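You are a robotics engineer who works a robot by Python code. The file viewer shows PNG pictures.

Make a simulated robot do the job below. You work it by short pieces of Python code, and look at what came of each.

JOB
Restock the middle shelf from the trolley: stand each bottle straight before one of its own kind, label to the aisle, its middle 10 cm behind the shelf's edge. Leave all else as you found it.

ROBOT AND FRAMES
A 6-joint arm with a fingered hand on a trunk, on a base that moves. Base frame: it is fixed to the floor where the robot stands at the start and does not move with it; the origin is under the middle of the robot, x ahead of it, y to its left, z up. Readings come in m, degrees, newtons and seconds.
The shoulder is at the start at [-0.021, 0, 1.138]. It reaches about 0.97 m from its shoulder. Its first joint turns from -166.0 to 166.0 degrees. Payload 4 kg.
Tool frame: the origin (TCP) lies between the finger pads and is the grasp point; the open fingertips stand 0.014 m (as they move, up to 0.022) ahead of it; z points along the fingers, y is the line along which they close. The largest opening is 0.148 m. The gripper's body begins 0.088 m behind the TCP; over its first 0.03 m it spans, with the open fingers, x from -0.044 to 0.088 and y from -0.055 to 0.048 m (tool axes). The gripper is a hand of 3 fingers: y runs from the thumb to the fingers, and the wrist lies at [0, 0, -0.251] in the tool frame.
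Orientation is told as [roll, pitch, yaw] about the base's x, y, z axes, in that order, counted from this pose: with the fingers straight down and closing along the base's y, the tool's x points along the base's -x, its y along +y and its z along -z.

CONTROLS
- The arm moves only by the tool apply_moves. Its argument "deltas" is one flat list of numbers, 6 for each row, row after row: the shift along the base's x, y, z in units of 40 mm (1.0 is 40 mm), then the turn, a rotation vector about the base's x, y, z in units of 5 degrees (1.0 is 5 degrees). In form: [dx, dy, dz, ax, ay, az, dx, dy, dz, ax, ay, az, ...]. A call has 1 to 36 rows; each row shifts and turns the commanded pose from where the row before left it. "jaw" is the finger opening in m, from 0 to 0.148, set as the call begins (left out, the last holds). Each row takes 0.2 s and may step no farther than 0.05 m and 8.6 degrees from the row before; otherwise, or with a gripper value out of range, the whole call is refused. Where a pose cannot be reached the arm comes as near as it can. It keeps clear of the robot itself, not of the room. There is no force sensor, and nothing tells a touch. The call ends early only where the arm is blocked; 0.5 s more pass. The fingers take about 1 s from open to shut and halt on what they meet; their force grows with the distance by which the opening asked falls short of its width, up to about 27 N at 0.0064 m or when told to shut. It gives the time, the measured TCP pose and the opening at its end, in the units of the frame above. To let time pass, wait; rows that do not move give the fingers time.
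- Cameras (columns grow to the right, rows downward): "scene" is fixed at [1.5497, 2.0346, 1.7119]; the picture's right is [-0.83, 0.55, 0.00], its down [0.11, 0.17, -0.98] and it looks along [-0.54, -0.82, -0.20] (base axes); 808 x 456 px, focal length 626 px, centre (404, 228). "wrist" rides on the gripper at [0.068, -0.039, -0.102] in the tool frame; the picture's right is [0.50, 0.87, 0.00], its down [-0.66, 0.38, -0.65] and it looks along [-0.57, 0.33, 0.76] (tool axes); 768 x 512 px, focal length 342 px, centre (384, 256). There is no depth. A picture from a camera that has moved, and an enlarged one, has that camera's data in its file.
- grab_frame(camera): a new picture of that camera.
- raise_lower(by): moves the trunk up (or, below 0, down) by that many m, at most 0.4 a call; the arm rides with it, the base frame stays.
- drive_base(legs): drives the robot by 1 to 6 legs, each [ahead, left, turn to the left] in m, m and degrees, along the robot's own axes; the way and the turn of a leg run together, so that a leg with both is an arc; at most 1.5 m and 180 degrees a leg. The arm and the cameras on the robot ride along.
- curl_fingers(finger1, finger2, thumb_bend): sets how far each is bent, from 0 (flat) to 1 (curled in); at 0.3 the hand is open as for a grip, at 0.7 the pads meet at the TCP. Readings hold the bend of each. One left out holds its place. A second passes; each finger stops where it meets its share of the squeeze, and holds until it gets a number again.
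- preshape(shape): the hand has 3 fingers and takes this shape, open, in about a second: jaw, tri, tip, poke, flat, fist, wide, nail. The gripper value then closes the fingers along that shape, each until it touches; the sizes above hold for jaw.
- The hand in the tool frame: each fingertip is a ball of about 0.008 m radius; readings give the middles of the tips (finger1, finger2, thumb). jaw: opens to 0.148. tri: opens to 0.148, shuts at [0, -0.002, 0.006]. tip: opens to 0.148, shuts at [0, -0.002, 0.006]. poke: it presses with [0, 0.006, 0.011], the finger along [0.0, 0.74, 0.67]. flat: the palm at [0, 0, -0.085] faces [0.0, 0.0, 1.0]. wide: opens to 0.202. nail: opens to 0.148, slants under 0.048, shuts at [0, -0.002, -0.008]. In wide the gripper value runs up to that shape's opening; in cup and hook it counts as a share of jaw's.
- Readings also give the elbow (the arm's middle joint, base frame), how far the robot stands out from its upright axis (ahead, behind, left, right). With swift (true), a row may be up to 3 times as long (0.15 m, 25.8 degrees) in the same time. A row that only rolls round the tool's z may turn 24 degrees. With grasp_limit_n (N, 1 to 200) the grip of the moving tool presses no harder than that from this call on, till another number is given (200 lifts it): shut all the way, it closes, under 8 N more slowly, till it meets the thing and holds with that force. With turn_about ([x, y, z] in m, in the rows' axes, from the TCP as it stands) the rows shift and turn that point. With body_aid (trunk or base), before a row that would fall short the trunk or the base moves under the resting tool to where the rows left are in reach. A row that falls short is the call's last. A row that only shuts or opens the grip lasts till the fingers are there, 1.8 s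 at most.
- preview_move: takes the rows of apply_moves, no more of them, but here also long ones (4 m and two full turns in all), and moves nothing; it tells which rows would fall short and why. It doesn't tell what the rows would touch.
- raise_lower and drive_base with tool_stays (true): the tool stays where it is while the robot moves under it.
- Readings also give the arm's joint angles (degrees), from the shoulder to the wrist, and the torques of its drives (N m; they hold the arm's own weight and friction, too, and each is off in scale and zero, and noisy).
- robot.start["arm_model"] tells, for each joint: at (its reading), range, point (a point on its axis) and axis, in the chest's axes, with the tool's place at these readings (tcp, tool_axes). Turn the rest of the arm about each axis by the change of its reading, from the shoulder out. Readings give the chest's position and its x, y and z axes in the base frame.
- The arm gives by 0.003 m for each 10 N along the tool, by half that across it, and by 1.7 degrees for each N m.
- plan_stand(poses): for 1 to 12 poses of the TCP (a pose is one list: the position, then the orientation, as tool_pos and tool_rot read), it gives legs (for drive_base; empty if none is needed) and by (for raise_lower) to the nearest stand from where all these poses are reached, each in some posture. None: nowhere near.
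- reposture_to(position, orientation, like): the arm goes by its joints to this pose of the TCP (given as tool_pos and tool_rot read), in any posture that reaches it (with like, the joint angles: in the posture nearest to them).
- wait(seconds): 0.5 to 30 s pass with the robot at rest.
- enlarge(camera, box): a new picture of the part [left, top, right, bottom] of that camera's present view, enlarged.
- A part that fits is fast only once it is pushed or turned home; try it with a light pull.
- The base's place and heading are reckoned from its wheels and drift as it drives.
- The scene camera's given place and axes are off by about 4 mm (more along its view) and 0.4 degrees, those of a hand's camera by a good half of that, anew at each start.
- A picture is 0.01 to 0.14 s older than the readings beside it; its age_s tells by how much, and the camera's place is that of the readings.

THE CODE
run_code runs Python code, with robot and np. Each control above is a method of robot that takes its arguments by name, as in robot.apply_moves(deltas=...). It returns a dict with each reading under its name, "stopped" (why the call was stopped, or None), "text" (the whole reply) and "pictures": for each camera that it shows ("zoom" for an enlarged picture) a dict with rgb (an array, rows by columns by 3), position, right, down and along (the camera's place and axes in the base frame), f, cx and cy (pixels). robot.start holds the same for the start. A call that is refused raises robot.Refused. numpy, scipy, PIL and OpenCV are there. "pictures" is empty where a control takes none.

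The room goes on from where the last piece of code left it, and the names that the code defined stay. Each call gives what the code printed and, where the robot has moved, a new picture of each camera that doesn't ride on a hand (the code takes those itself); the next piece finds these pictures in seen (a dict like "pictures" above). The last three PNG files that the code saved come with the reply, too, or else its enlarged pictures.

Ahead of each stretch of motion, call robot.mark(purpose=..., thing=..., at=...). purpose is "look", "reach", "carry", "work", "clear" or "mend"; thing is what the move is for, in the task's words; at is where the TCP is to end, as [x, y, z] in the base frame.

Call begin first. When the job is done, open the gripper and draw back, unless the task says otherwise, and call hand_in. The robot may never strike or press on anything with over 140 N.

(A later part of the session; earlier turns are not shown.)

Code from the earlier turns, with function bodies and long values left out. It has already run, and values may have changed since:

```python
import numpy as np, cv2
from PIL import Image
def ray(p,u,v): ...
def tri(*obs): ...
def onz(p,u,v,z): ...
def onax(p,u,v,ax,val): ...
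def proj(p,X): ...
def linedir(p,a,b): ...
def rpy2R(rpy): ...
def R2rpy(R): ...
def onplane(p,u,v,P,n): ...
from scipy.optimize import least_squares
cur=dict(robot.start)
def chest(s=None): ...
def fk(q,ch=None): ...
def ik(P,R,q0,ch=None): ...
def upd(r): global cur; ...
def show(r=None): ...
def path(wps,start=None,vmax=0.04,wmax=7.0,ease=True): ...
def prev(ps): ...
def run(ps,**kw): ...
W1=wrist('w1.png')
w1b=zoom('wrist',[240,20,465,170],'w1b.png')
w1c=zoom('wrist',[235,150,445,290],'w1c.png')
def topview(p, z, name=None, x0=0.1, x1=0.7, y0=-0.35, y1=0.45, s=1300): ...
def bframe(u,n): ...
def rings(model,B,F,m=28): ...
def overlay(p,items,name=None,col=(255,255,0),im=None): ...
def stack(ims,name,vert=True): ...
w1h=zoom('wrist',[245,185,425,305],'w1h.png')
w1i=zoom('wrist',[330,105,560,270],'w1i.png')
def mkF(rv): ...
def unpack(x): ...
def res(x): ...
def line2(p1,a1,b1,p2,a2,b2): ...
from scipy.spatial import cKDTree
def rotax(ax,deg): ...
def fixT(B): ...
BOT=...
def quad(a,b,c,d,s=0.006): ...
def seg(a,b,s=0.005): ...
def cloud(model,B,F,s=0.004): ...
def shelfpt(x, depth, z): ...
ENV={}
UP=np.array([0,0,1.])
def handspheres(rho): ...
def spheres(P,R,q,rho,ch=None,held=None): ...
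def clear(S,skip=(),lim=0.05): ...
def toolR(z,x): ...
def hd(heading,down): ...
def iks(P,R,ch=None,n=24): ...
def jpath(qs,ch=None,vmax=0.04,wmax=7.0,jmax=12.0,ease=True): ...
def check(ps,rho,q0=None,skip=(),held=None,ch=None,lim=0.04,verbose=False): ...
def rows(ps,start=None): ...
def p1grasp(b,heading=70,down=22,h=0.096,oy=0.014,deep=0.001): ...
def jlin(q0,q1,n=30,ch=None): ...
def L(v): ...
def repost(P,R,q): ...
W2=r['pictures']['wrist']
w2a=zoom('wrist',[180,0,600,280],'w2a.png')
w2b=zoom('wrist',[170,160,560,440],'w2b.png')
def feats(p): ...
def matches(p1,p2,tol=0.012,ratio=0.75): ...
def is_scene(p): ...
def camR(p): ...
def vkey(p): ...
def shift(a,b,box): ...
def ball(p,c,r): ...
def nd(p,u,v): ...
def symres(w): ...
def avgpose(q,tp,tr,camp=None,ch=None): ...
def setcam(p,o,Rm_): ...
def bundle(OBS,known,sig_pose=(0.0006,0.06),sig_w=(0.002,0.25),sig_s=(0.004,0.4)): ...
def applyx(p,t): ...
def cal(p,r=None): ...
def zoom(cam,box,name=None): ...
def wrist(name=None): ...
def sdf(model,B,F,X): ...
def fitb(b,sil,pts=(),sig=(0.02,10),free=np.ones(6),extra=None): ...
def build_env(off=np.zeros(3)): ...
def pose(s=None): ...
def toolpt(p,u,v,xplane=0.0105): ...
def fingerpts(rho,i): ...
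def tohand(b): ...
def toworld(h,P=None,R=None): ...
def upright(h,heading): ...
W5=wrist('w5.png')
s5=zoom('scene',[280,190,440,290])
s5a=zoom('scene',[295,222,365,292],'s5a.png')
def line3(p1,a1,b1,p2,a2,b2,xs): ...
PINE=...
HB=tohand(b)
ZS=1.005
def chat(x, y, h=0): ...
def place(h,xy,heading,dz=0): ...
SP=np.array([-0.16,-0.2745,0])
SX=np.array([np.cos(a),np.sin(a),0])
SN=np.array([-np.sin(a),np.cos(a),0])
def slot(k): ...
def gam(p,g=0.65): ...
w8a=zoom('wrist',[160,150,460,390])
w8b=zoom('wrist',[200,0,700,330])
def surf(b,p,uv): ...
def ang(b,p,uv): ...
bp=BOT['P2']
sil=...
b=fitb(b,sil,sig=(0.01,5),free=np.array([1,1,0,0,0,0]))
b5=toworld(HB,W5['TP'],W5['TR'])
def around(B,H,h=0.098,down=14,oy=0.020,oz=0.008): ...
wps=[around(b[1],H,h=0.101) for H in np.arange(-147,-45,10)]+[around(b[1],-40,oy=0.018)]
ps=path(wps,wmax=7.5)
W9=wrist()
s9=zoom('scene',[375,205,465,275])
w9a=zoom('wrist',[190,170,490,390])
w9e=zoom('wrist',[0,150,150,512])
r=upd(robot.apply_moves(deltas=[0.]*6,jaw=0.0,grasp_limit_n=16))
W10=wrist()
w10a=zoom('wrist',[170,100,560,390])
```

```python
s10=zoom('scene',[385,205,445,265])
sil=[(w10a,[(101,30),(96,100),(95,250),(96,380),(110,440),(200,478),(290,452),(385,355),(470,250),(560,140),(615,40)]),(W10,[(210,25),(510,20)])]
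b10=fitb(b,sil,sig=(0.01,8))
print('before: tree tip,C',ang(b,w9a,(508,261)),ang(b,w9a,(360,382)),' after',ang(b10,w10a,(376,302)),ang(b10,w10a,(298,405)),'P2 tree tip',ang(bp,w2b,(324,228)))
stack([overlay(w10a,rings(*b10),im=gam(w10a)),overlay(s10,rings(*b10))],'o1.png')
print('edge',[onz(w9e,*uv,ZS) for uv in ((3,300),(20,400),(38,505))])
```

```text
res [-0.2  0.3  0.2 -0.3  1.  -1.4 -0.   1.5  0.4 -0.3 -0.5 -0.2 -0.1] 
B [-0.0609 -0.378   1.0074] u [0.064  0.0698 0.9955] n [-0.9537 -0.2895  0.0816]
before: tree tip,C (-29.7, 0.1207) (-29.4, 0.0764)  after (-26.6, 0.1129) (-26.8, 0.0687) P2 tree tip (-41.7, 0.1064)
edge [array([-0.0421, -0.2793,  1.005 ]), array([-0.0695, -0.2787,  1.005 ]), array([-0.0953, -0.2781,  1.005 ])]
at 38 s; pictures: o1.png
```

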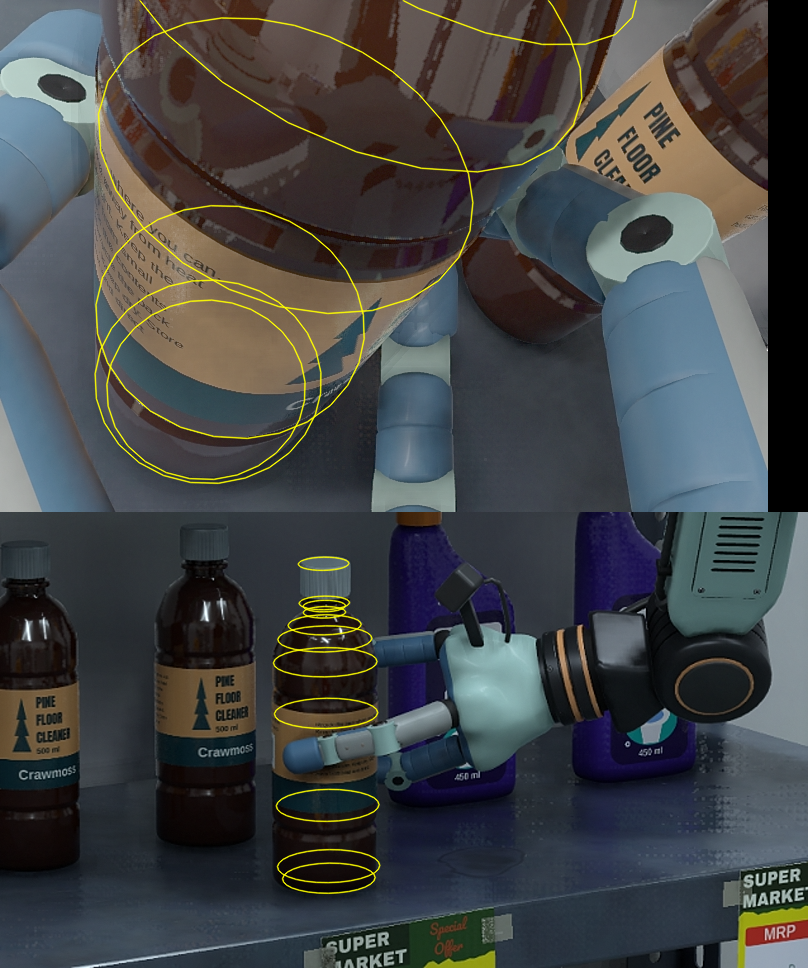

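```python
def angh(b,p,uv,h):
    o,d=ray(p,*uv);u=b[2][:,2];X=o+d*((h-(o-b[1])@u)/(d@u));l=(X-b[1])@b[2];return round(float(np.degrees(np.arctan2(l[0],l[1]))),1),round(float(np.hypot(l[0],l[1])),4)
print(angh(b10,w10a,(376,302),0.1075),angh(b10,w10a,(298,405),0.0643),angh(b,w9a,(508,261),0.1075),angh(b,w9a,(360,382),0.0643))
bq=BOT['p2'];print('p2 heights',ang(bq,s10,(202,168)),ang(bq,s10,(202,240)))
w10b=zoom('wrist',[400,0,768,310]);overlay(w10b,rings(*bq),'o1.png',im=gam(w10b));
```

```text
(-20.6, 0.0297) (-23.8, 0.0307) (-8.7, 0.0287) (-18.2, 0.0296)
p2 heights (-34.7, 0.1129) (-35.2, 0.0658)
at 38 s; pictures: o1.png
```

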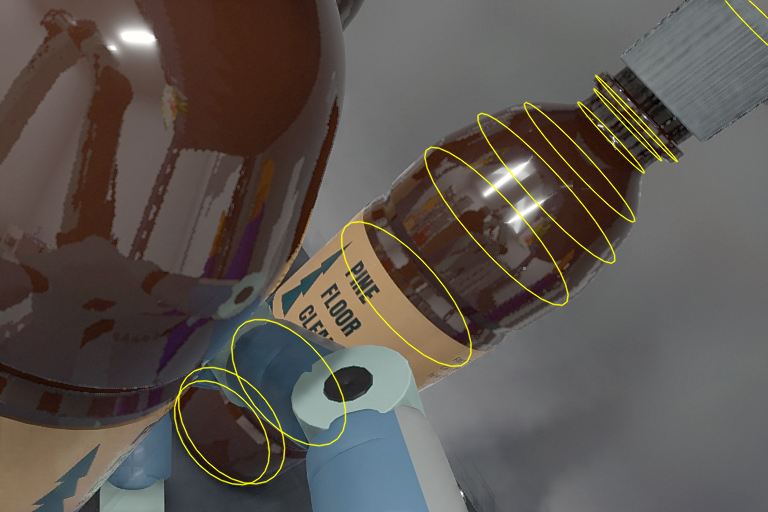

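```python
b10[2]=rotax(b10[2][:,2],9)@b10[2]
HB=tohand(b10);HC=cloud(*HB,s=0.008);print(HB[1:])
def placeL(h,B,Lh,dz=0):
    F=bframe(UP,hd(Lh,0));R=F@h[2].T;return np.array([B[0],B[1],ZS+dz])-R@h[1],R
del BOT['P1'];build_env()
LH=np.degrees(np.arctan2(SN[1],SN[0]));tgt=slot('p2')
Ls=np.linspace(200,LH,12);dzs=np.interp(Ls,[LH,LH+22,185,200],[0.003,0.007,0.007,0.005])
wps=[placeL(HB,tgt+(b10[1]-tgt)*(l-LH)/(206-LH),l,dz) for l,dz in zip(Ls,dzs)]
ps=path(wps,wmax=6.5);Pp,Rp=placeL(HB,tgt,LH,0.0);ps+=[(Pp,Rp)]
check(ps,[0.015,0.018,0.068],held=HC,lim=0.045);prev(ps)
robot.mark(purpose='work',thing='pine floor cleaner bottle, label to the aisle',at=L(Pp))
r=run(ps);print(cur['fingertips'],cur['joint torques'],toworld(HB)[1])
b=toworld(HB);W11=wrist();overlay(W11,rings(*b),'o1.png',im=gam(W11));s11=zoom('scene',[370,205,430,265]);overlay(s11,rings(*b),'o2.png');
```

```text
[array([-0.0928, -0.0178,  0.0153]), array([[ 0.253 , -0.0176,  0.9673],
       [ 0.4054,  0.9097, -0.0895],
       [ 0.8784, -0.4148, -0.2373]])]
21 rows; end q [ 59.2  39.2   0.   95.2 109.3 -81.   52.2] max joint step 13.1 ik err 0.0 [('held-shelf', (0.002, 20)), ('f2-shelf', (0.043, 20))]
21 rows: every row is in reach
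fingertips at the last pose, as now bent (base frame): [[-0.085, -0.355, 1.105], [-0.081, -0.351, 1.08], [-0.055, -0.423, 1.101]]
stopped None | pos [-0.076, -0.3579, 1.1004] rot [-22.6, 75.4, -0.6] gap 0.0507 bend [0.69, 0.71, 0.45] q [59.3, 39.1, 0.0, 94.8, 109.3, -81.5, 52.3] base [-0.1107, 0.2027, 0.3] t 42.4
[[0.0087, 0.0065, 0.0051], [-0.0022, 0.0078, 0.0041], [-0.0003, -0.0627, 0.0054]] [-0.41, -14.92, -0.33, -2.58, 1.55, 1.44, -0.23] [-0.06   -0.3808  1.009 ]
at 42 s; pictures: scene, o1.png, o2.png
```

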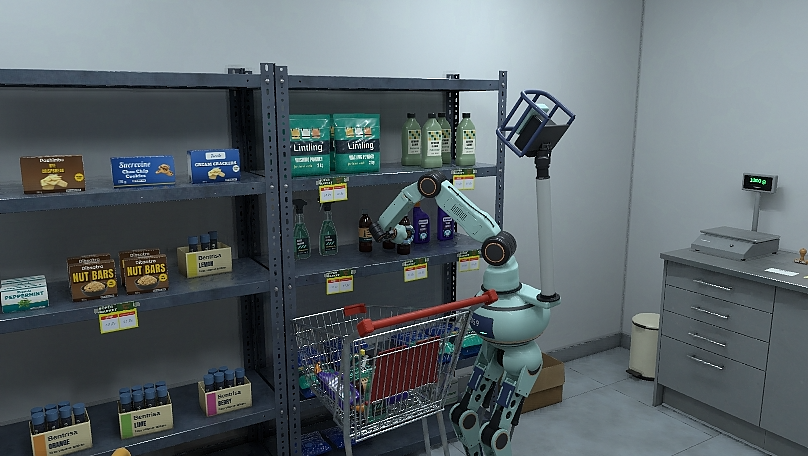

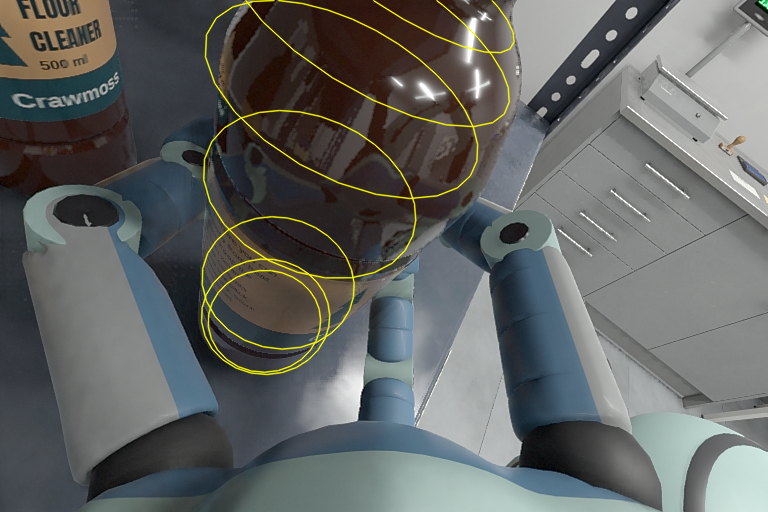

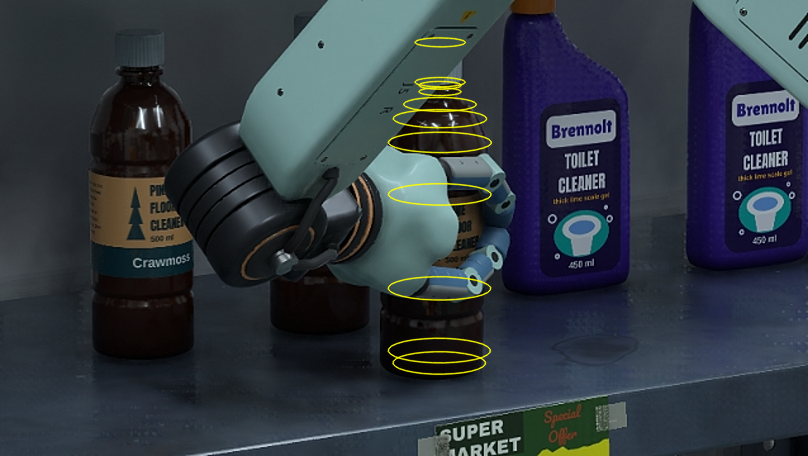

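```python
w11a=zoom('wrist',[170,0,590,390])
sil=[(W11,[(222,45),(214,110),(207,190),(199,300),(215,350),(260,370),(320,350),(400,280),(460,220),(505,140),(521,60)]),(s11,[(381,330),(483,330),(430,376)])]
b11=fitb(b,sil,sig=(0.01,8));print('depth',-(b11[1]-SP)@SN,'lateral',(b11[1]-tgt)@SX)
stack([overlay(w11a,rings(*b11),im=gam(w11a,0.5)),overlay(s11,rings(*b11))],'o1.png')
```

```text
res [-0.2 -0.4 -0.2 -0.2 -1.7 -1.9  1.8  1.7  0.4 -1.9 -0.4  3.4 -3.5 -1. ] 
B [-0.0598 -0.3833  1.0073] u [0.0166 0.0589 0.9981] n [ 0.0469  0.9971 -0.0596]
depth 0.10466906199540943 lateral -0.002454513862583877
at 42 s; pictures: o1.png
```

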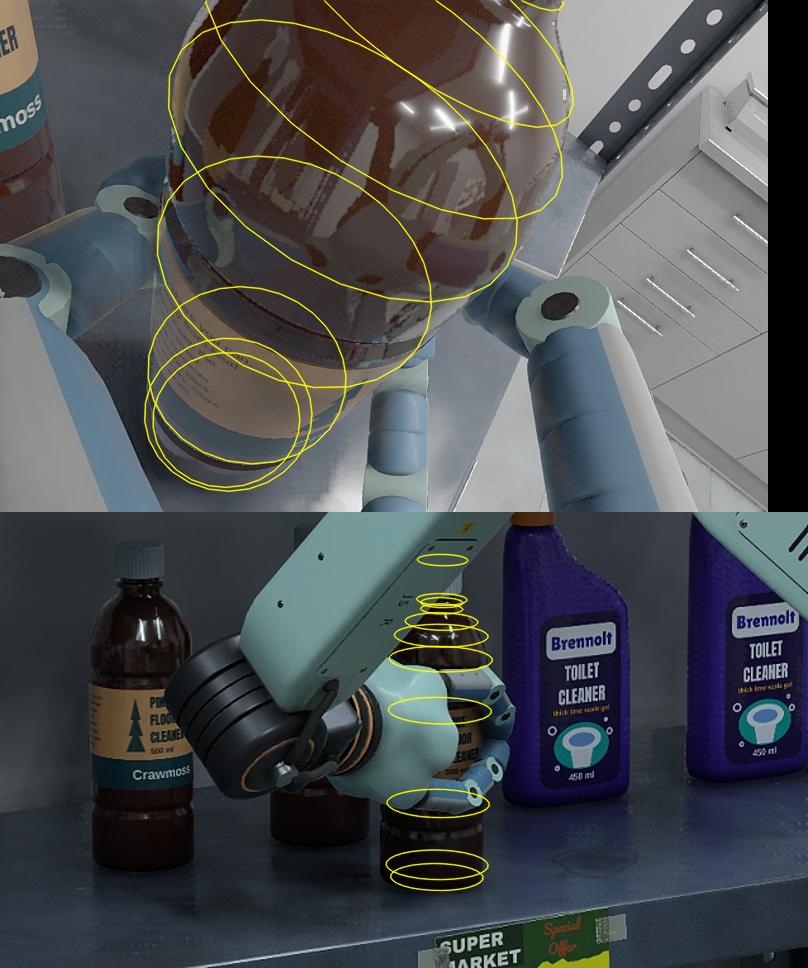

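```python
robot.mark(purpose='clear',thing='pine floor cleaner bottle',at=L(Pp+[0.12,0.17,0.03]))
r=upd(robot.apply_moves(deltas=[0,0,0.1,0,0,0],jaw=0.148,grasp_limit_n=200));show(r)
b=[PINE,np.r_[tgt[:2],ZS],bframe(UP,SN)]
W12=wrist();overlay(W12,rings(*b),'o1.png',im=gam(W12));s12=zoom('scene',[370,205,430,265]);overlay(s12,rings(*b),'o2.png');
```

```text
stopped None | pos [-0.0746, -0.356, 1.1002] rot [-21.3, 75.4, 0.9] gap 0.0547 bend [0.67, 0.7, 0.43] q [59.2, 38.9, 0.0, 95.0, 109.4, -81.4, 52.0] base [-0.1106, 0.2027, 0.3] t 43.1
at 43 s; pictures: scene, o1.png, o2.png
```

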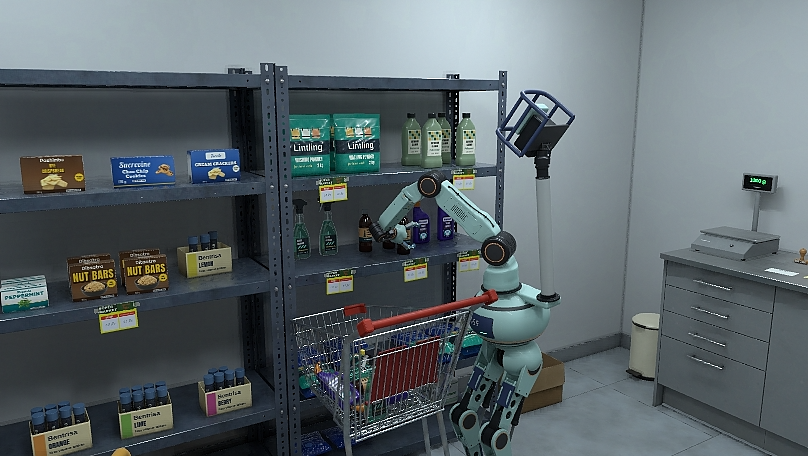

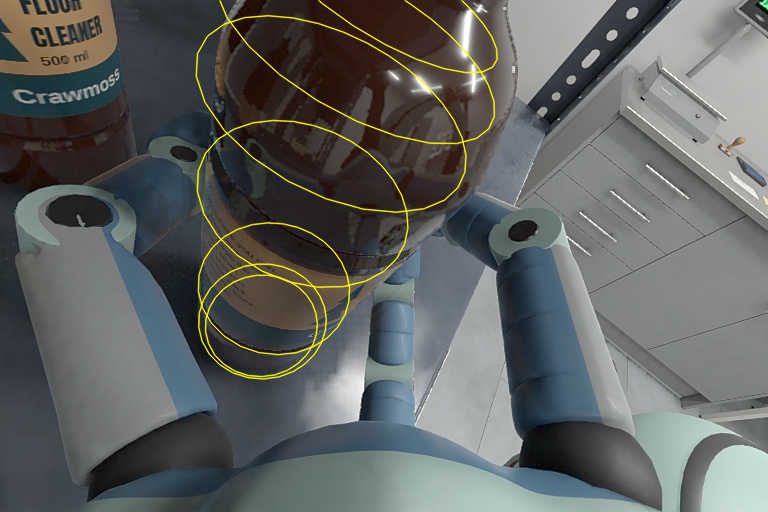

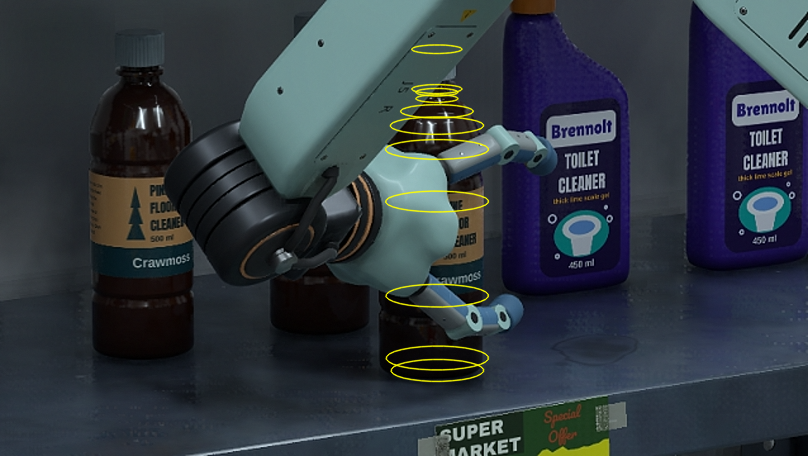

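```python
W12=wrist();overlay(W12,rings(*b),'o1.png',im=gam(W12))
bS=BOT['S1'];uS=bS[2][:,2];print(bS[1],bS[2])
def s1grasp(b,down,h,oy=0.012,oz=0.004,yaw=0,flip=False):
    F=b[2];w=-F[:,0];u=F[:,2]   # approach along the bottle's width, from its -x side
    w=rotax(u,yaw)@w
    z=w*np.cos(np.radians(down))-u*np.sin(np.radians(down));R=toolR(z,-u if flip else u)
    return b[1]+u*h+R@np.array([0,oy,oz]),R
for flip in (False,True):
  for down in (20,28,35):
    for h in (0.095,0.115):
        P,R=s1grasp(bS,down,h,flip=flip,oz=0.0);q,e=ik(P,R,[0,80,0,100,0,-60,-90 if flip else 90])
        print(flip,down,h,P,q.round(),round(e,1),list(clear(spheres(P,R,q,0.064),lim=0.04).items())[:8])
```

```text
[0.4519 0.1949 0.5605] [[-0.9992 -0.0394 -0.003 ]
 [-0.0391  0.9965 -0.0739]
 [-0.0059  0.0738  0.9973]]
False 20 0.095 [0.4521 0.1759 0.6543] [  6.  85.   0.  98.  -9. -80.  94.] 0.0 [('wrist-near', -0.013), ('f2-T2', -0.01), ('fore-near', -0.006), ('f2-S1', 0.009), ('f1-S1', 0.012), ('th-S1', 0.014), ('th-back', 0.018), ('f2-floor', 0.027)]
False 20 0.115 [0.4521 0.1744 0.6743] [  6.  82.   0. 101. -10. -81.  93.] 0.0 [('wrist-near', -0.011), ('fore-near', -0.004), ('f2-T2', 0.004), ('f2-S1', 0.008), ('f1-S1', 0.014), ('th-S1', 0.016), ('th-back', 0.024), ('f2-T1', 0.034)]
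False 28 0.095 [0.4521 0.1759 0.6543] [  6.  80.   0. 101. -10. -71.  94.] 0.0 [('f2-T2', -0.009), ('wrist-near', 0.005), ('f2-S1', 0.01), ('fore-near', 0.012), ('f1-S1', 0.012), ('th-S1', 0.015), ('th-back', 0.018), ('f2-floor', 0.03)]
False 28 0.115 [0.4521 0.1744 0.6743] [  6.  77.   0. 104. -10. -71.  94.] 0.0 [('f2-T2', 0.006), ('wrist-near', 0.007), ('f2-S1', 0.01), ('fore-near', 0.014), ('f1-S1', 0.015), ('th-S1', 0.017), ('cam-S1', 0.021), ('th-back', 0.024)]
False 35 0.095 [0.4521 0.1759 0.6543] [  6.  76.   0. 103. -11. -61.  95.] 0.0 [('f2-T2', -0.008), ('f2-S1', 0.012), ('f1-S1', 0.013), ('th-S1', 0.015), ('th-back', 0.018), ('cam-S1', 0.019), ('wrist-near', 0.024), ('fore-near', 0.031)]
False 35 0.115 [0.4521 0.1744 0.6743] [  6.  73.   0. 105. -11. -61.  95.] 0.0 [('cam-S1', 0.008), ('f2-T2', 0.008), ('f2-S1', 0.011), ('f1-S1', 0.015), ('th-S1', 0.017), ('th-back', 0.023), ('wrist-near', 0.026), ('fore-near', 0.033)]
True 20 0.095 [0.4512 0.1998 0.6561] [  2.  85.   0.  99.  -6. -81. -86.] 0.0 [('wrist-near', -0.011), ('fore-near', -0.004), ('cam-T2', 0.004), ('f1-S1', 0.009), ('f2-S1', 0.012), ('f1-back', 0.013), ('th-S1', 0.014), ('th-T1', 0.025)]
True 20 0.115 [0.4511 0.1983 0.6761] [  3.  82.   0. 102.  -6. -81. -86.] 0.0 [('wrist-near', -0.009), ('fore-near', -0.002), ('f1-S1', 0.008), ('f2-S1', 0.014), ('th-S1', 0.016), ('f1-back', 0.018), ('cam-T2', 0.021), ('th-T1', 0.038)]
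True 28 0.095 [0.4512 0.1998 0.6561] [  3.  80.   0. 102.  -7. -71. -86.] 0.0 [('wrist-near', 0.007), ('f1-S1', 0.01), ('f2-S1', 0.012), ('fore-near', 0.014), ('f1-back', 0.014), ('th-S1', 0.015), ('cam-T2', 0.019), ('th-T1', 0.024)]
True 28 0.115 [0.4511 0.1983 0.6761] [  3.  77.   0. 105.  -7. -71. -86.] 0.0 [('wrist-near', 0.009), ('f1-S1', 0.01), ('f2-S1', 0.015), ('fore-near', 0.016), ('th-S1', 0.017), ('f1-back', 0.019), ('th-T1', 0.037), ('cam-T2', 0.038)]
True 35 0.095 [0.4512 0.1998 0.6561] [  3.  76.   0. 103.  -8. -61. -85.] 0.0 [('f1-S1', 0.012), ('f2-S1', 0.013), ('f1-back', 0.015), ('th-S1', 0.015), ('th-T1', 0.024), ('wrist-near', 0.025), ('palm-S1', 0.032), ('fore-near', 0.033)]
True 35 0.115 [0.4511 0.1983 0.6761] [  3.  73.   0. 106.  -8. -61. -85.] 0.0 [('f1-S1', 0.011), ('f2-S1', 0.015), ('th-S1', 0.017), ('f1-back', 0.02), ('wrist-near', 0.028), ('palm-S1', 0.034), ('fore-near', 0.035), ('th-T1', 0.037)]
at 44 s; pictures: o1.png
```

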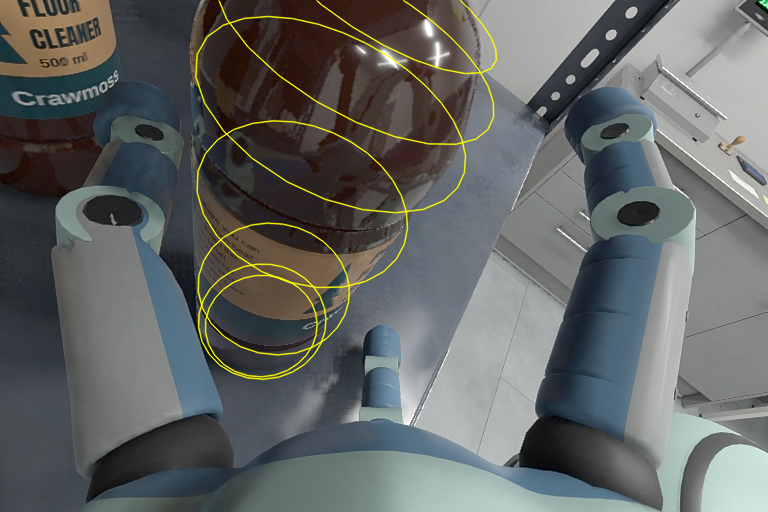

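```python
sil=[(W12,[(200,25),(191,100),(194,200),(198,290),(215,350),(262,372),(325,345),(400,255),(445,195),(478,110),(482,60)])]
b=fitb(b,sil,sig=(0.01,5),free=np.array([1,1,0,0,0,0]));print('depth',-(b[1]-SP)@SN,'lateral',(b[1]-tgt)@SX);BOT['P1']=b;build_env()
Pc,Rc=pose();S=spheres(Pc,Rc,cur['joint angles'],0.082)
sA=zoom('scene',[350,150,560,290])
stack([overlay(sA,[ball(sA,c,r_) for k,(pp,rr) in S.items() for c,r_ in list(zip(pp,rr))[::(1 if len(pp)<9 else 3)]]),
       overlay(s5,[ball(s5,c,r_) for k,(pp,rr) in spheres(W5['TP'],W5['TR'],[1.5,11.8,0,136.0,28.1,-54.3,77.6],[.02,.02,.052],chat(0,0)).items() for c,r_ in list(zip(pp,rr))[::(1 if len(pp)<9 else 3)]])],'o1.png')
# near wall: horizontal wires and rim seen from the wrist views
fl=lambda y:0.564-0.085*(y-0.1)
FN,BN,rFN,rBN=np.array([[0.225,-0.18,fl(-.18)],[0.185,0.24,fl(.24)],[0.206,-0.277,0.827],[0.123,0.329,0.96]])
lines=[seg(FN+(rFN-FN)*t,BN+(rBN-BN)*t,0.02) for t in (0,0.5,1)]
stack([overlay(W1,lines),overlay(W2,lines)],'o2.png');sB=zoom('scene',[330,280,510,440]);overlay(sB,lines,'o3.png');
```

```text
res [ 0.1  0.7  0.5 -0.2 -1.7 -0.7  3.2  2.3  1.  -1.9 -1.9] 
B [-0.059  -0.3808  1.005 ] u [0. 0. 1.] n [0.0401 0.9992 0.    ]
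depth 0.10216291670893066 lateral -0.0017538869158560044
at 44 s; pictures: o1.png, o2.png, o3.png
```

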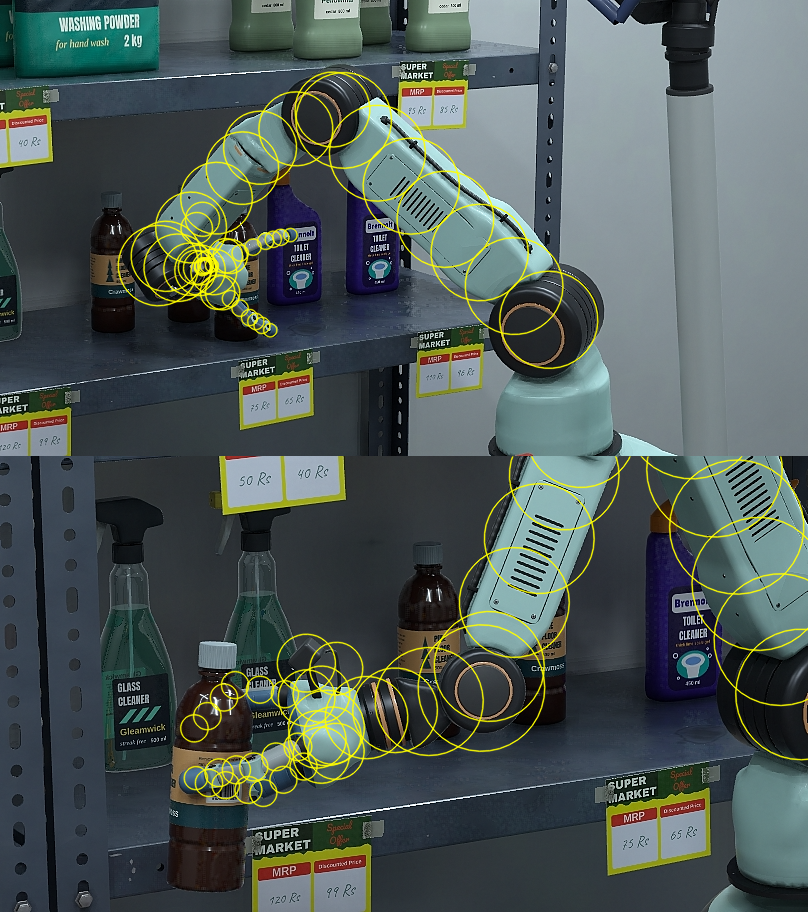

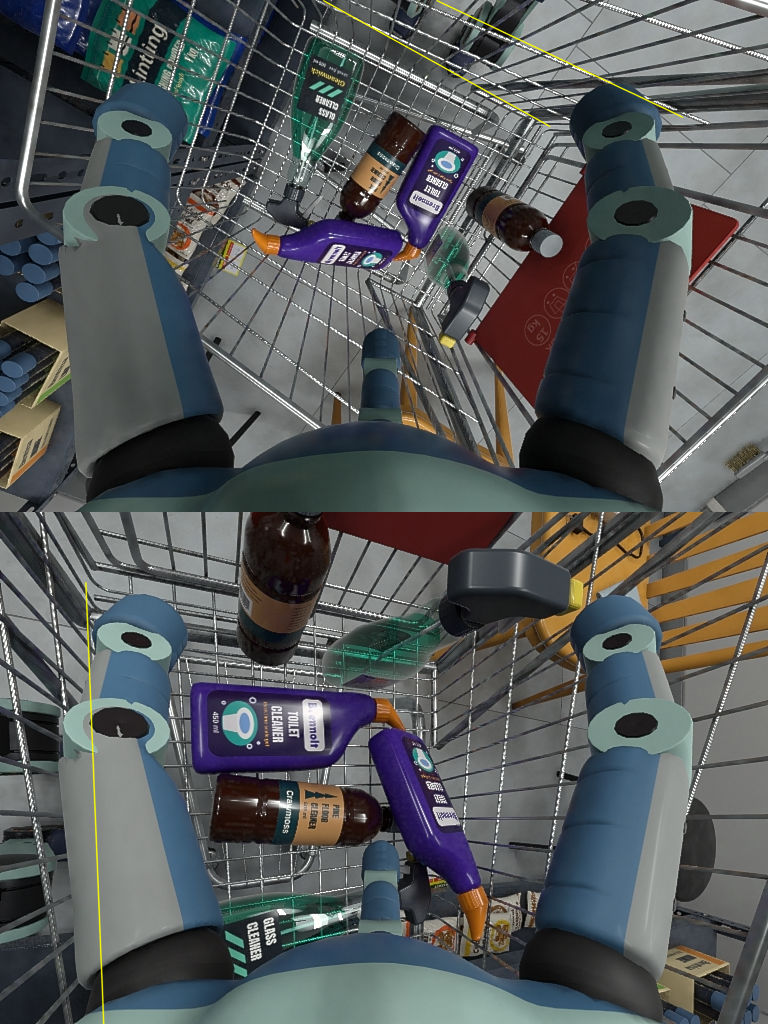

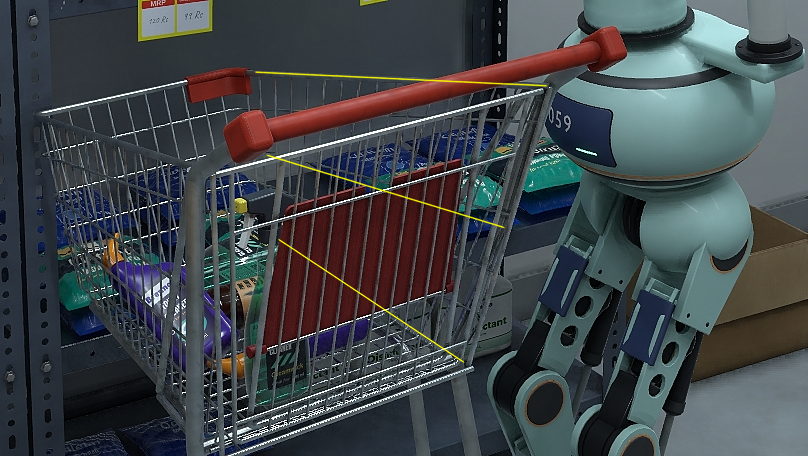

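```python
Pg,Rg=s1grasp(bS,31,0.116,oy=0.014,oz=0.0)
def s1way(dx,dz,down):
    P,R=s1grasp(bS,down,0.116+dz,oy=0.014,oz=0);return P+[dx,0,0],R
wA=s1way(-0.05,0.27,38);wB=s1way(-0.06,0.14,43);wC=s1way(-0.035,0.055,38)
out=[(Pc-Rc[:,2]*0.04+[0,-0.003,0],Rc),(Pc-Rc[:,2]*0.085+[0,0.005,0],Rc),([0.10,-0.20,1.13],toolR(hd(-132,15),UP)),([0.33,-0.07,1.12],toolR(hd(-65,18),UP)),([0.43,0.09,1.04],toolR(hd(-12,28),UP)),wA]
ps=path(out,vmax=0.045,wmax=8);qA=check(ps,0.075,verbose=True,lim=0.05)
ps2=path([wB,wC,(Pg,Rg)],start=wA,vmax=0.025);check(ps2,0.067,q0=qA,verbose=True,lim=0.04);prev(ps)
```

```text
0 [-0.05  -0.349  1.106] [ 57.  39.   0.  93. 111. -84.  51.] 0.0 [('th-P1', 0.01), ('f2-shelf', 0.023), ('f2-P1', 0.024)]
1 [-0.012 -0.33   1.117] [ 52.  38.   0.  92. 114. -88.  50.] 0.0 [('th-P1', 0.031), ('f2-shelf', 0.034), ('f1-P1', 0.047)]
2 [ 0.02  -0.302  1.123] [ 47.  35.   0.  96. 114. -88.  51.] 0.0 [('f2-shelf', 0.042)]
3 [ 0.047 -0.267  1.126] [ 42.  30.   0. 103. 113. -86.  52.] 0.0 []
4 [ 0.072 -0.232  1.129] [ 36.  26.   0. 109. 112. -84.  53.] 0.0 []
5 [ 0.099 -0.201  1.13 ] [ 30.  23.   0. 114. 111. -83.  53.] 0.0 []
6 [ 0.126 -0.181  1.13 ] [ 25.  21.   0. 117. 108. -81.  54.] 0.0 []
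7 [ 0.155 -0.164  1.129] [ 21.  19.   0. 120. 105. -79.  54.] 0.0 []
8 [ 0.185 -0.149  1.129] [ 18.  18.   0. 122. 102. -76.  54.] 0.0 []
9 [ 0.214 -0.136  1.128] [ 15.  17.   0. 123.  98. -73.  54.] 0.0 []
10 [ 0.242 -0.123  1.127] [ 13.  16.   0. 125.  93. -70.  55.] 0.0 []
11 [ 0.269 -0.111  1.125] [ 11.  15.   0. 126.  88. -67.  56.] 0.0 []
12 [ 0.294 -0.097  1.123] [ 10.  14.   0. 128.  81. -63.  57.] 0.0 []
13 [ 0.316 -0.082  1.121] [  9.  13.   0. 129.  75. -59.  59.] 0.0 []
14 [ 0.336 -0.064  1.119] [  9.  12.   0. 131.  67. -56.  61.] 0.0 []
15 [ 0.355 -0.044  1.114] [  9.  11.   0. 132.  61. -51.  63.] 0.0 []
16 [ 0.375 -0.022  1.107] [  8.  11.   0. 133.  53. -48.  65.] 0.0 []
17 [0.393 0.002 1.096] [  8.  12.   0. 133.  44. -44.  69.] 0.0 []
18 [0.409 0.026 1.083] [  9.  13.   0. 133.  34. -41.  74.] 0.0 []
19 [0.421 0.051 1.068] [  9.  14.   0. 134.  22. -40.  80.] 0.0 []
20 [0.429 0.075 1.052] [ 10.  16.   0. 134.   9. -39.  87.] 0.0 []
21 [0.429 0.1   1.03 ] [ 11.  18.   0. 134.  -3. -39.  93.] 0.0 []
22 [0.42  0.124 0.995] [ 11.  21.   0. 135. -12. -39.  98.] 0.0 []
23 [0.407 0.144 0.959] [ 11.  25.   0. 135. -19. -41. 101.] 0.0 []
24 [0.401 0.152 0.944] [ 11.  27.   0. 136. -21. -42. 102.] 0.0 []
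25 rows; end q [ 11.4  26.6   0.  135.5 -21.1 -42.3 102. ] max joint step 12.7 ik err 0.0 [('th-P1', (0.01, 0)), ('f2-shelf', (0.023, 0)), ('f2-P1', (0.024, 0)), ('f1-P1', (0.028, 0))]
0 [0.399 0.153 0.93 ] [ 11.  29.   0. 135. -20. -44. 101.] 0.0 []
1 [0.395 0.155 0.907] [ 11.  32.   0. 135. -19. -46. 100.] 0.0 []
2 [0.393 0.157 0.883] [ 11.  36.   0. 134. -18. -47.  98.] 0.0 []
3 [0.392 0.159 0.86 ] [ 10.  39.   0. 133. -17. -49.  97.] 0.0 []
4 [0.392 0.16  0.836] [ 10.  43.   0. 131. -16. -50.  97.] 0.0 []
5 [0.392 0.162 0.812] [  9.  47.   0. 129. -16. -51.  96.] 0.0 [('wrist-near', 0.027), ('f1-S1', 0.027), ('fore-near', 0.034)]
6 [0.395 0.164 0.789] [  9.  52.   0. 127. -15. -55.  95.] 0.0 [('wrist-near', 0.009), ('fore-near', 0.016), ('f1-S1', 0.023)]
7 [0.402 0.166 0.766] [  9.  56.   0. 124. -14. -57.  95.] 0.0 [('wrist-near', 0.003), ('fore-near', 0.01), ('f1-S1', 0.02)]
8 [0.411 0.167 0.744] [  8.  60.   0. 121. -13. -59.  94.] 0.0 [('wrist-near', 0.005), ('fore-near', 0.012), ('f1-S1', 0.02)]
9 [0.42  0.169 0.722] [  8.  65.   0. 117. -12. -62.  94.] 0.0 [('wrist-near', 0.006), ('fore-near', 0.014), ('f1-S1', 0.018)]
10 [0.432 0.17  0.702] [  7.  69.   0. 112. -12. -64.  94.] 0.0 [('wrist-near', 0.008), ('fore-near', 0.015), ('f1-S1', 0.017)]
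11 [0.446 0.172 0.683] [  7.  74.   0. 107. -11. -66.  94.] 0.0 [('f2-T2', 0.011), ('wrist-near', 0.012), ('cam-S1', 0.013)]
12 [0.452 0.172 0.675] [  7.  75.   0. 105. -11. -67.  94.] 0.0 [('f2-T2', 0.004), ('f2-S1', 0.014), ('cam-S1', 0.014)]
13 rows; end q [  6.6  75.3   0.  104.9 -10.9 -66.5  94.3] max joint step 5.1 ik err 0.0 [('wrist-near', (0.003, 7)), ('f2-T2', (0.004, 12)), ('fore-near', (0.01, 7)), ('cam-S1', (0.013, 11)), ('f2-S1', (0.014, 12)), ('f1-S1', (0.017, 10)), ('th-S1', (0.017, 12)), ('th-back', (0.023, 12)), ('f2-T1', (0.039, 12))]
25 rows: every row is in reach
fingertips at the last pose, as now bent (base frame): [[0.45, 0.108, 0.994], [0.365, 0.113, 0.883], [0.403, 0.234, 0.948]]
at 44 s; pictures: scene
```

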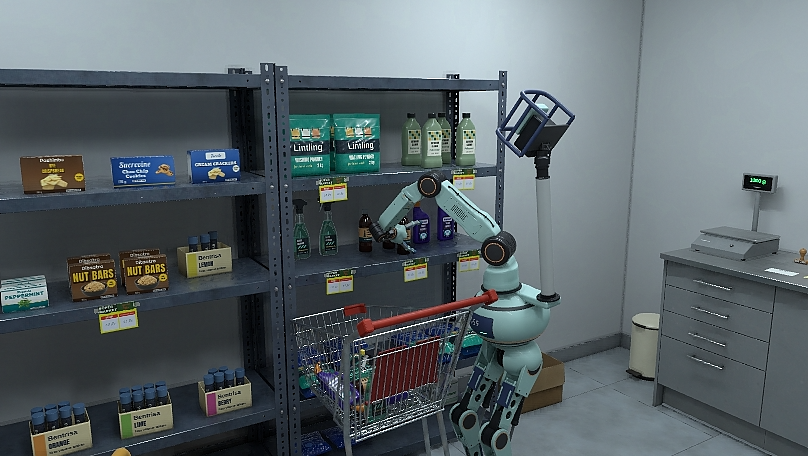

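```python
for dz in (0.2,0.15,0.11,0.08,0.05,0.025,0):
    res_=[]
    for dx in ((0,) if dz==0 else (-0.045,-0.03,-0.02,-0.01,0)):
        for down in (28,32,36,40):
            P,R=s1grasp(bS,down,0.119+dz,oy=0.014,oz=0);P=P+[dx,0,0];q,e=ik(P,R,[8,60,0,120,-13,-60,94])
            c=clear(spheres(P,R,q,0.065),lim=0.04);c={k:v+(0.012 if k.endswith('near') else 0) for k,v in c.items()}
            cc={k:v for k,v in c.items() if k[:2] not in('f1','f2','th')}
            res_.append((min(list(cc.values())+[0.05]),dx,down,sorted(c.items(),key=lambda kv:kv[1])[:4]))
    res_.sort(key=lambda x:-x[0]);print(dz,res_[0],res_[1][:3],res_[2][:3])
```

```text
0.2 (0.05, -0.045, 32, []) (0.05, -0.045, 36) (0.05, -0.045, 40)
0.15 (0.05, -0.03, 40, [('th-S1', 0.031), ('f1-S1', 0.035)]) (0.05, -0.02, 36) (0.05, -0.02, 40)
0.11 (0.05, -0.01, 40, [('f1-S1', 0.02), ('th-S1', 0.026), ('f2-S1', 0.035)]) (0.048, -0.02, 40) (0.044, -0.01, 36)
0.08 (0.037, -0.02, 40, [('f1-S1', 0.02), ('th-S1', 0.028), ('f2-S1', 0.035), ('palm-S1', 0.037)]) (0.033, -0.03, 40) (0.031, -0.02, 36)
0.05 (0.029, -0.03, 40, [('f1-S1', 0.018), ('wrist-near', 0.029), ('th-S1', 0.03), ('cam-S1', 0.031)]) (0.027, -0.02, 36) (0.024, -0.02, 40)
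0.025 (0.019, -0.03, 40, [('f1-S1', 0.016), ('cam-S1', 0.019), ('th-S1', 0.026), ('wrist-near', 0.027)]) (0.017, -0.02, 36) (0.014, -0.03, 36)
0 (0.018, 0, 28, [('f2-T2', 0.008), ('f2-S1', 0.012), ('th-S1', 0.016), ('f1-S1', 0.017)]) (0.01, 0, 32) (0.003, 0, 36)
at 44 s; pictures: none, as the robot has not moved
```

```python
def s1way(dx,dz,down):
    P,R=s1grasp(BOT['S1'],down,0.119+dz,oy=0.014,oz=0);return P+[dx,0,0],R
wA=s1way(-0.03,0.19,38)
o1=[(Pc-Rc[:,2]*0.04+[0,-0.004,0],Rc),(Pc-Rc[:,2]*0.085+[0,0.004,0],Rc),([0.10,-0.20,1.13],toolR(hd(-132,15),UP))]
o2=[([0.33,-0.07,1.12],toolR(hd(-65,18),UP)),([0.435,0.09,1.03],toolR(hd(-12,28),UP)),wA]
ps=path(o1+o2,vmax=0.042,wmax=8);check(ps,0.082,lim=0.05)
d=rows(ps)
robot.mark(purpose='clear',thing='pine floor cleaner bottle',at=L(ps[5][0]))
r=upd(robot.apply_moves(deltas=L(d[:6].ravel())));show(r)
s13=zoom('scene',[350,200,470,275],'s13.png')
robot.mark(purpose='reach',thing='standing glass cleaner bottle',at=L(s1way(0,0,30)[0]))
if not r['stopped']:
    r=upd(robot.apply_moves(deltas=L(d[6:].ravel())));show(r)
print(pose()[0]-wA[0])
W13=wrist();it=sum([rings(*BOT[k]) for k in ('S1','T1','T2','P2')],[]);overlay(W13,it,'o1.png');
```

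```text
27 rows; end q [  9.7  40.5   0.  129.1 -16.6 -49.3  98. ] max joint step 13.4 ik err 0.0 [('th-P1', (0.015, 0)), ('f2-shelf', (0.017, 0)), ('f2-P1', (0.026, 0)), ('f1-P1', (0.032, 0)), ('f2-S1', (0.048, 26))]
stopped None | pos [0.0875, -0.2122, 1.1299] rot [-3.3, 75.1, 41.6] gap 0.1471 bend [0.3, 0.3, 0.3] q [32.4, 23.8, 0.0, 112.7, 111.5, -83.2, 53.2] base [-0.1107, 0.2026, 0.3] t 45.4
stopped None | pos [0.4196, 0.1554, 0.8669] rot [-7.4, 52.1, 176.2] gap 0.1475 bend [0.3, 0.3, 0.3] q [9.8, 40.7, 0.0, 129.1, -16.8, -49.5, 98.4] base [-0.1107, 0.2027, 0.3] t 50.1
[-0.0011 -0.0017 -0.0007]
at 50 s; pictures: scene, s13.png, o1.png
```

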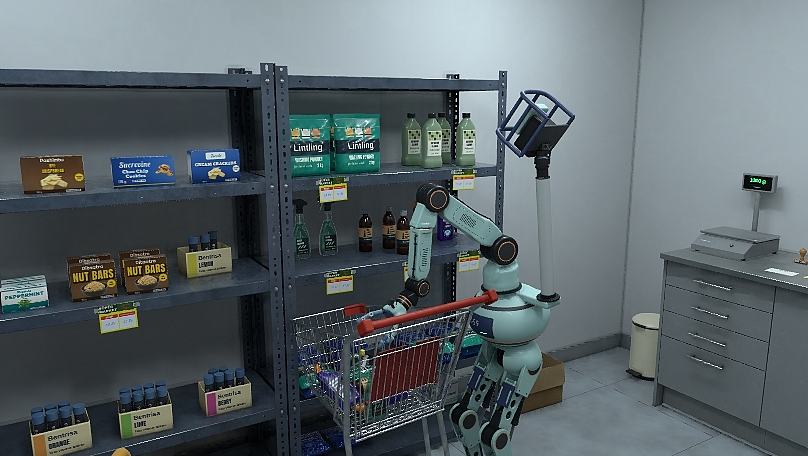

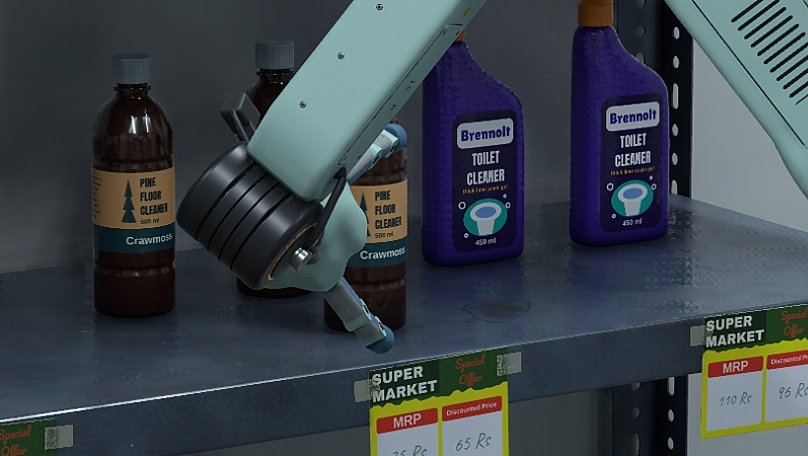

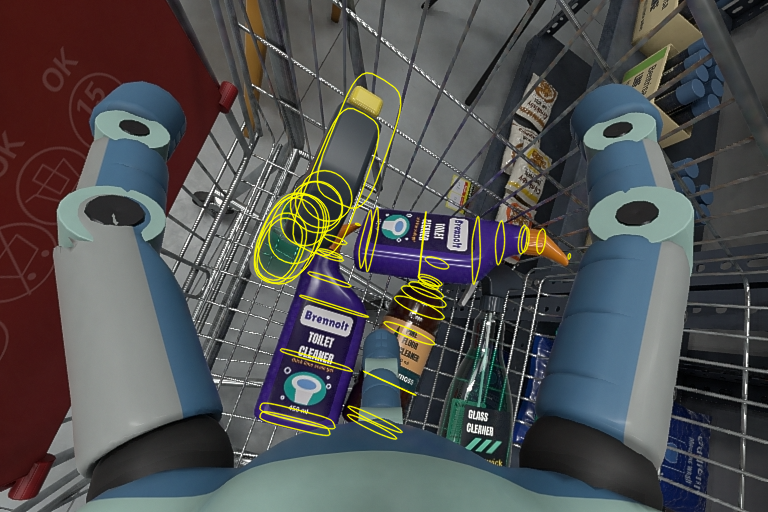

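```python
w13a=zoom('wrist',[200,60,530,300],'w13a.png');w13b=zoom('wrist',[230,270,530,470],'w13b.png')
def locate(views,refs,tol=0.012):
    "features triangulated between reference views, matched into the new view; solves x,y,z shift of the world in the present frame"
    pts=[]
    for p in views:
        k,d=feats(p)
        for r1,r2 in refs:
            mm=matches(r1,r2,tol=0.0012)
            if not mm: continue
            k1,d1=feats(r1);idx=[int(np.argmin(np.linalg.norm(k1-np.array(m[0][0][1:]),axis=1))) for m in mm]
            for a_,b_ in cv2.BFMatcher().knnMatch(d1[idx],d,k=2):
                if a_.distance<0.75*b_.distance:
                    X=mm[a_.queryIdx][1];o,dd=ray(p,*k[a_.trainIdx])
                    if np.linalg.norm(np.cross(X-o,dd))<tol: pts.append((X,o,dd))
    X,O,Dd=[np.array(v) for v in zip(*pts)]
    f=lambda t:np.r_[np.cross(X+np.r_[t[:2],0]-O,Dd).ravel()/0.001]
    s=least_squares(f,np.zeros(2),loss='cauchy');e=np.linalg.norm(s.fun.reshape(-1,3),axis=1);print(len(X),'pts, shift',s.x,'median res mm',np.median(e).round(2))
    return s.x,X[e<1.5]
sft,XP=locate([w13a,w13b],[(w1i,w2a),(w1i,w2b),(w1c,w2b),(w1b,w2b),(w1h,w2b)])
```

```text
170 pts, shift [-0.0026  0.002 ] median res mm 0.27
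at 50 s; pictures: w13a.png, w13b.png
```

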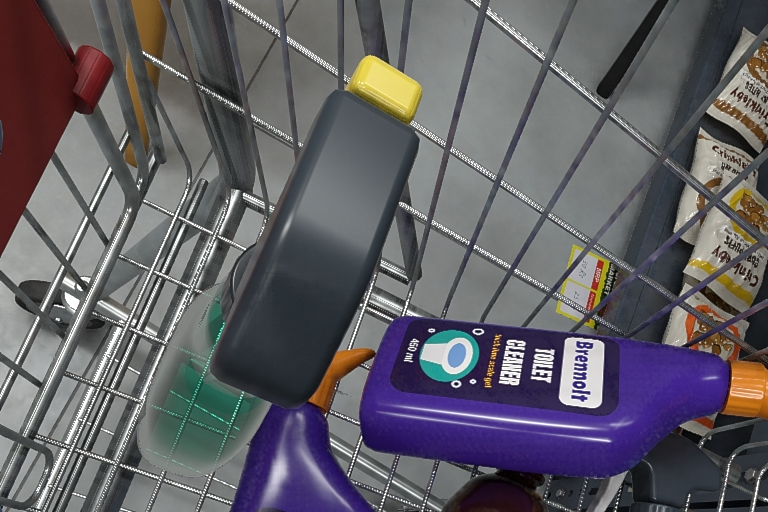

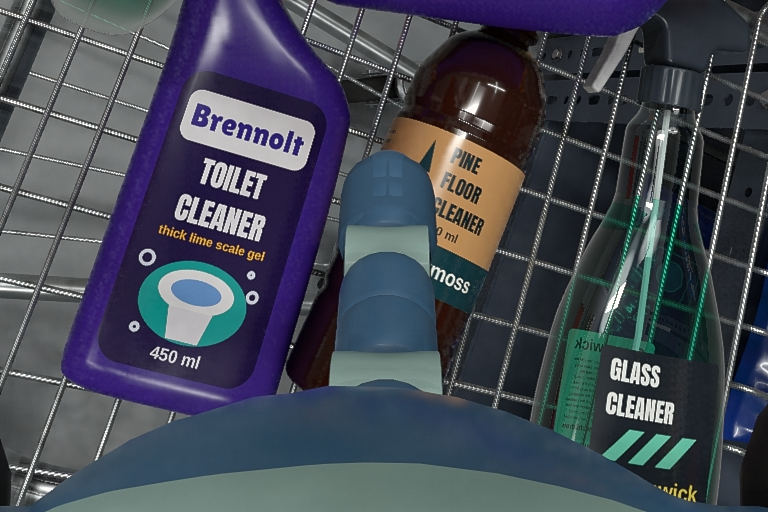

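```python
TOFF=np.zeros(3)
_be=build_env
def build_env():
    _be()
    for k in ('floor','far','near','front','back','handle'):
        T,r_=ENV[k];ENV[k]=(cKDTree(T.data+TOFF),r_)
def drift(s,keys):
    global TOFF
    s=np.r_[s[:2],0];TOFF=TOFF+s
    for k in keys: BOT[k][1]=BOT[k][1]+s
drift(sft,['S1','S2','T1','T2','P2','g1','g2'])
SPRAY=[(0.002,0,.039,.022,2.4),(0.012,0,.043,.025,2.4),(0.07,0,.046,.027,2.4),(0.10,0,.042,.026,2.4),(0.135,0,.031,.022,2.2),(0.167,0,.02,.018,2),(0.208,0,.017,.017,2),(0.215,0,.015,.015,2),(0.235,0,.015,.015,2),(0.25,.003,.037,.012,4),(0.262,-.006,.044,.012,4),(0.279,-.021,.029,.012,4)]
for k in ('S1','S2','g1','g2'): BOT[k][0]=SPRAY
build_env()
overlay(w13a,rings(*BOT['S1']),'o1.png')
Pg,Rg=s1way(0,0,30)
ps=path([s1way(-0.02,0.11,38),s1way(-0.02,0.05,36),s1way(-0.013,0.02,33),(Pg,Rg)],vmax=0.022);check(ps,0.065,lim=0.025);prev(ps)
```

```text
10 rows; end q [  6.4  75.5   0.  105.6 -10.6 -68.3  94.1] max joint step 4.5 ik err 0.0 [('f2-T2', (0.009, 9)), ('wrist-near', (0.01, 7)), ('cam-S1', (0.01, 8)), ('f2-S1', (0.013, 9)), ('th-S1', (0.016, 9)), ('f1-S1', (0.017, 7)), ('fore-near', (0.018, 7))]
10 rows: every row is in reach
fingertips at the last pose, as now bent (base frame): [[0.493, 0.131, 0.735], [0.422, 0.137, 0.612], [0.452, 0.256, 0.682]]
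at 50 s; pictures: scene, o1.png
```

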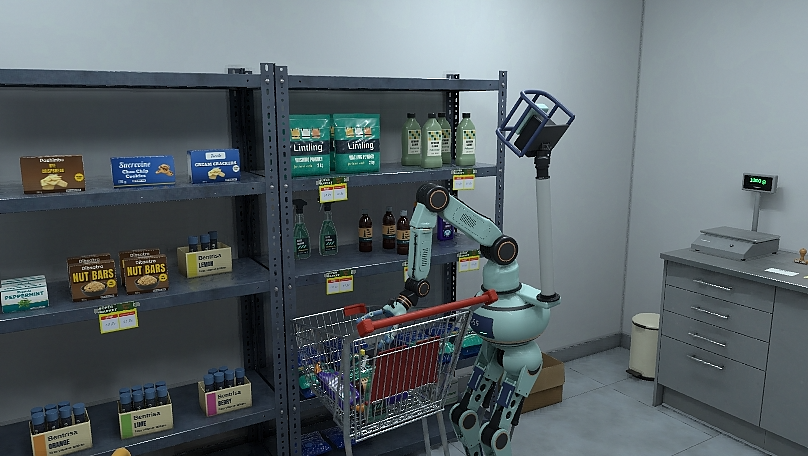

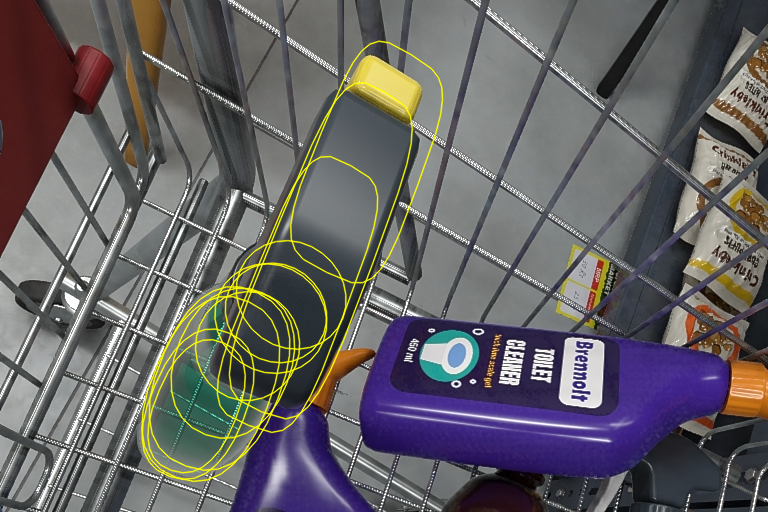

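```python
r=run(ps,jaw=0.116);print(pose()[0]-Pg,cur['joint torques'])
W14=wrist();overlay(W14,rings(*BOT['S1']),'o1.png')
if not r['stopped'] and np.linalg.norm(pose()[0]-Pg)<0.005:
    r=upd(robot.apply_moves(deltas=[0.]*6,jaw=0.0));show(r);print(cur['fingertips'],cur['joint torques'])
W15=wrist();overlay(W15,rings(*BOT['S1']),'o2.png')
s15=zoom('scene',[330,335,430,430]);overlay(s15,rings(*BOT['S1']),'o3.png');
```

```text
stopped None | pos [0.4491, 0.1746, 0.6803] rot [-8.2, 60.2, 175.5] gap 0.1147 bend [0.39, 0.39, 0.39] q [6.5, 75.3, 0.0, 105.6, -11.0, -68.3, 93.9] base [-0.1107, 0.2027, 0.3] t 52.6
[0.0004 0.0004 0.0021] [0.09, -22.73, -0.28, -0.75, -0.04, -1.02, -0.04]
stopped None | pos [0.4505, 0.1749, 0.6812] rot [-8.1, 60.3, 175.5] gap 0.049 bend [0.71, 0.71, 0.48] q [6.4, 75.3, 0.0, 105.6, -10.7, -68.3, 93.8] base [-0.1107, 0.2027, 0.3] t 56.9
[[0.0048, 0.0084, 0.002], [-0.0048, 0.0094, 0.0001], [0.0003, -0.047, 0.0058]] [-0.86, -20.17, -0.19, 0.35, -0.28, -0.38, 0.01]
at 57 s; pictures: scene, o1.png, o2.png, o3.png
```

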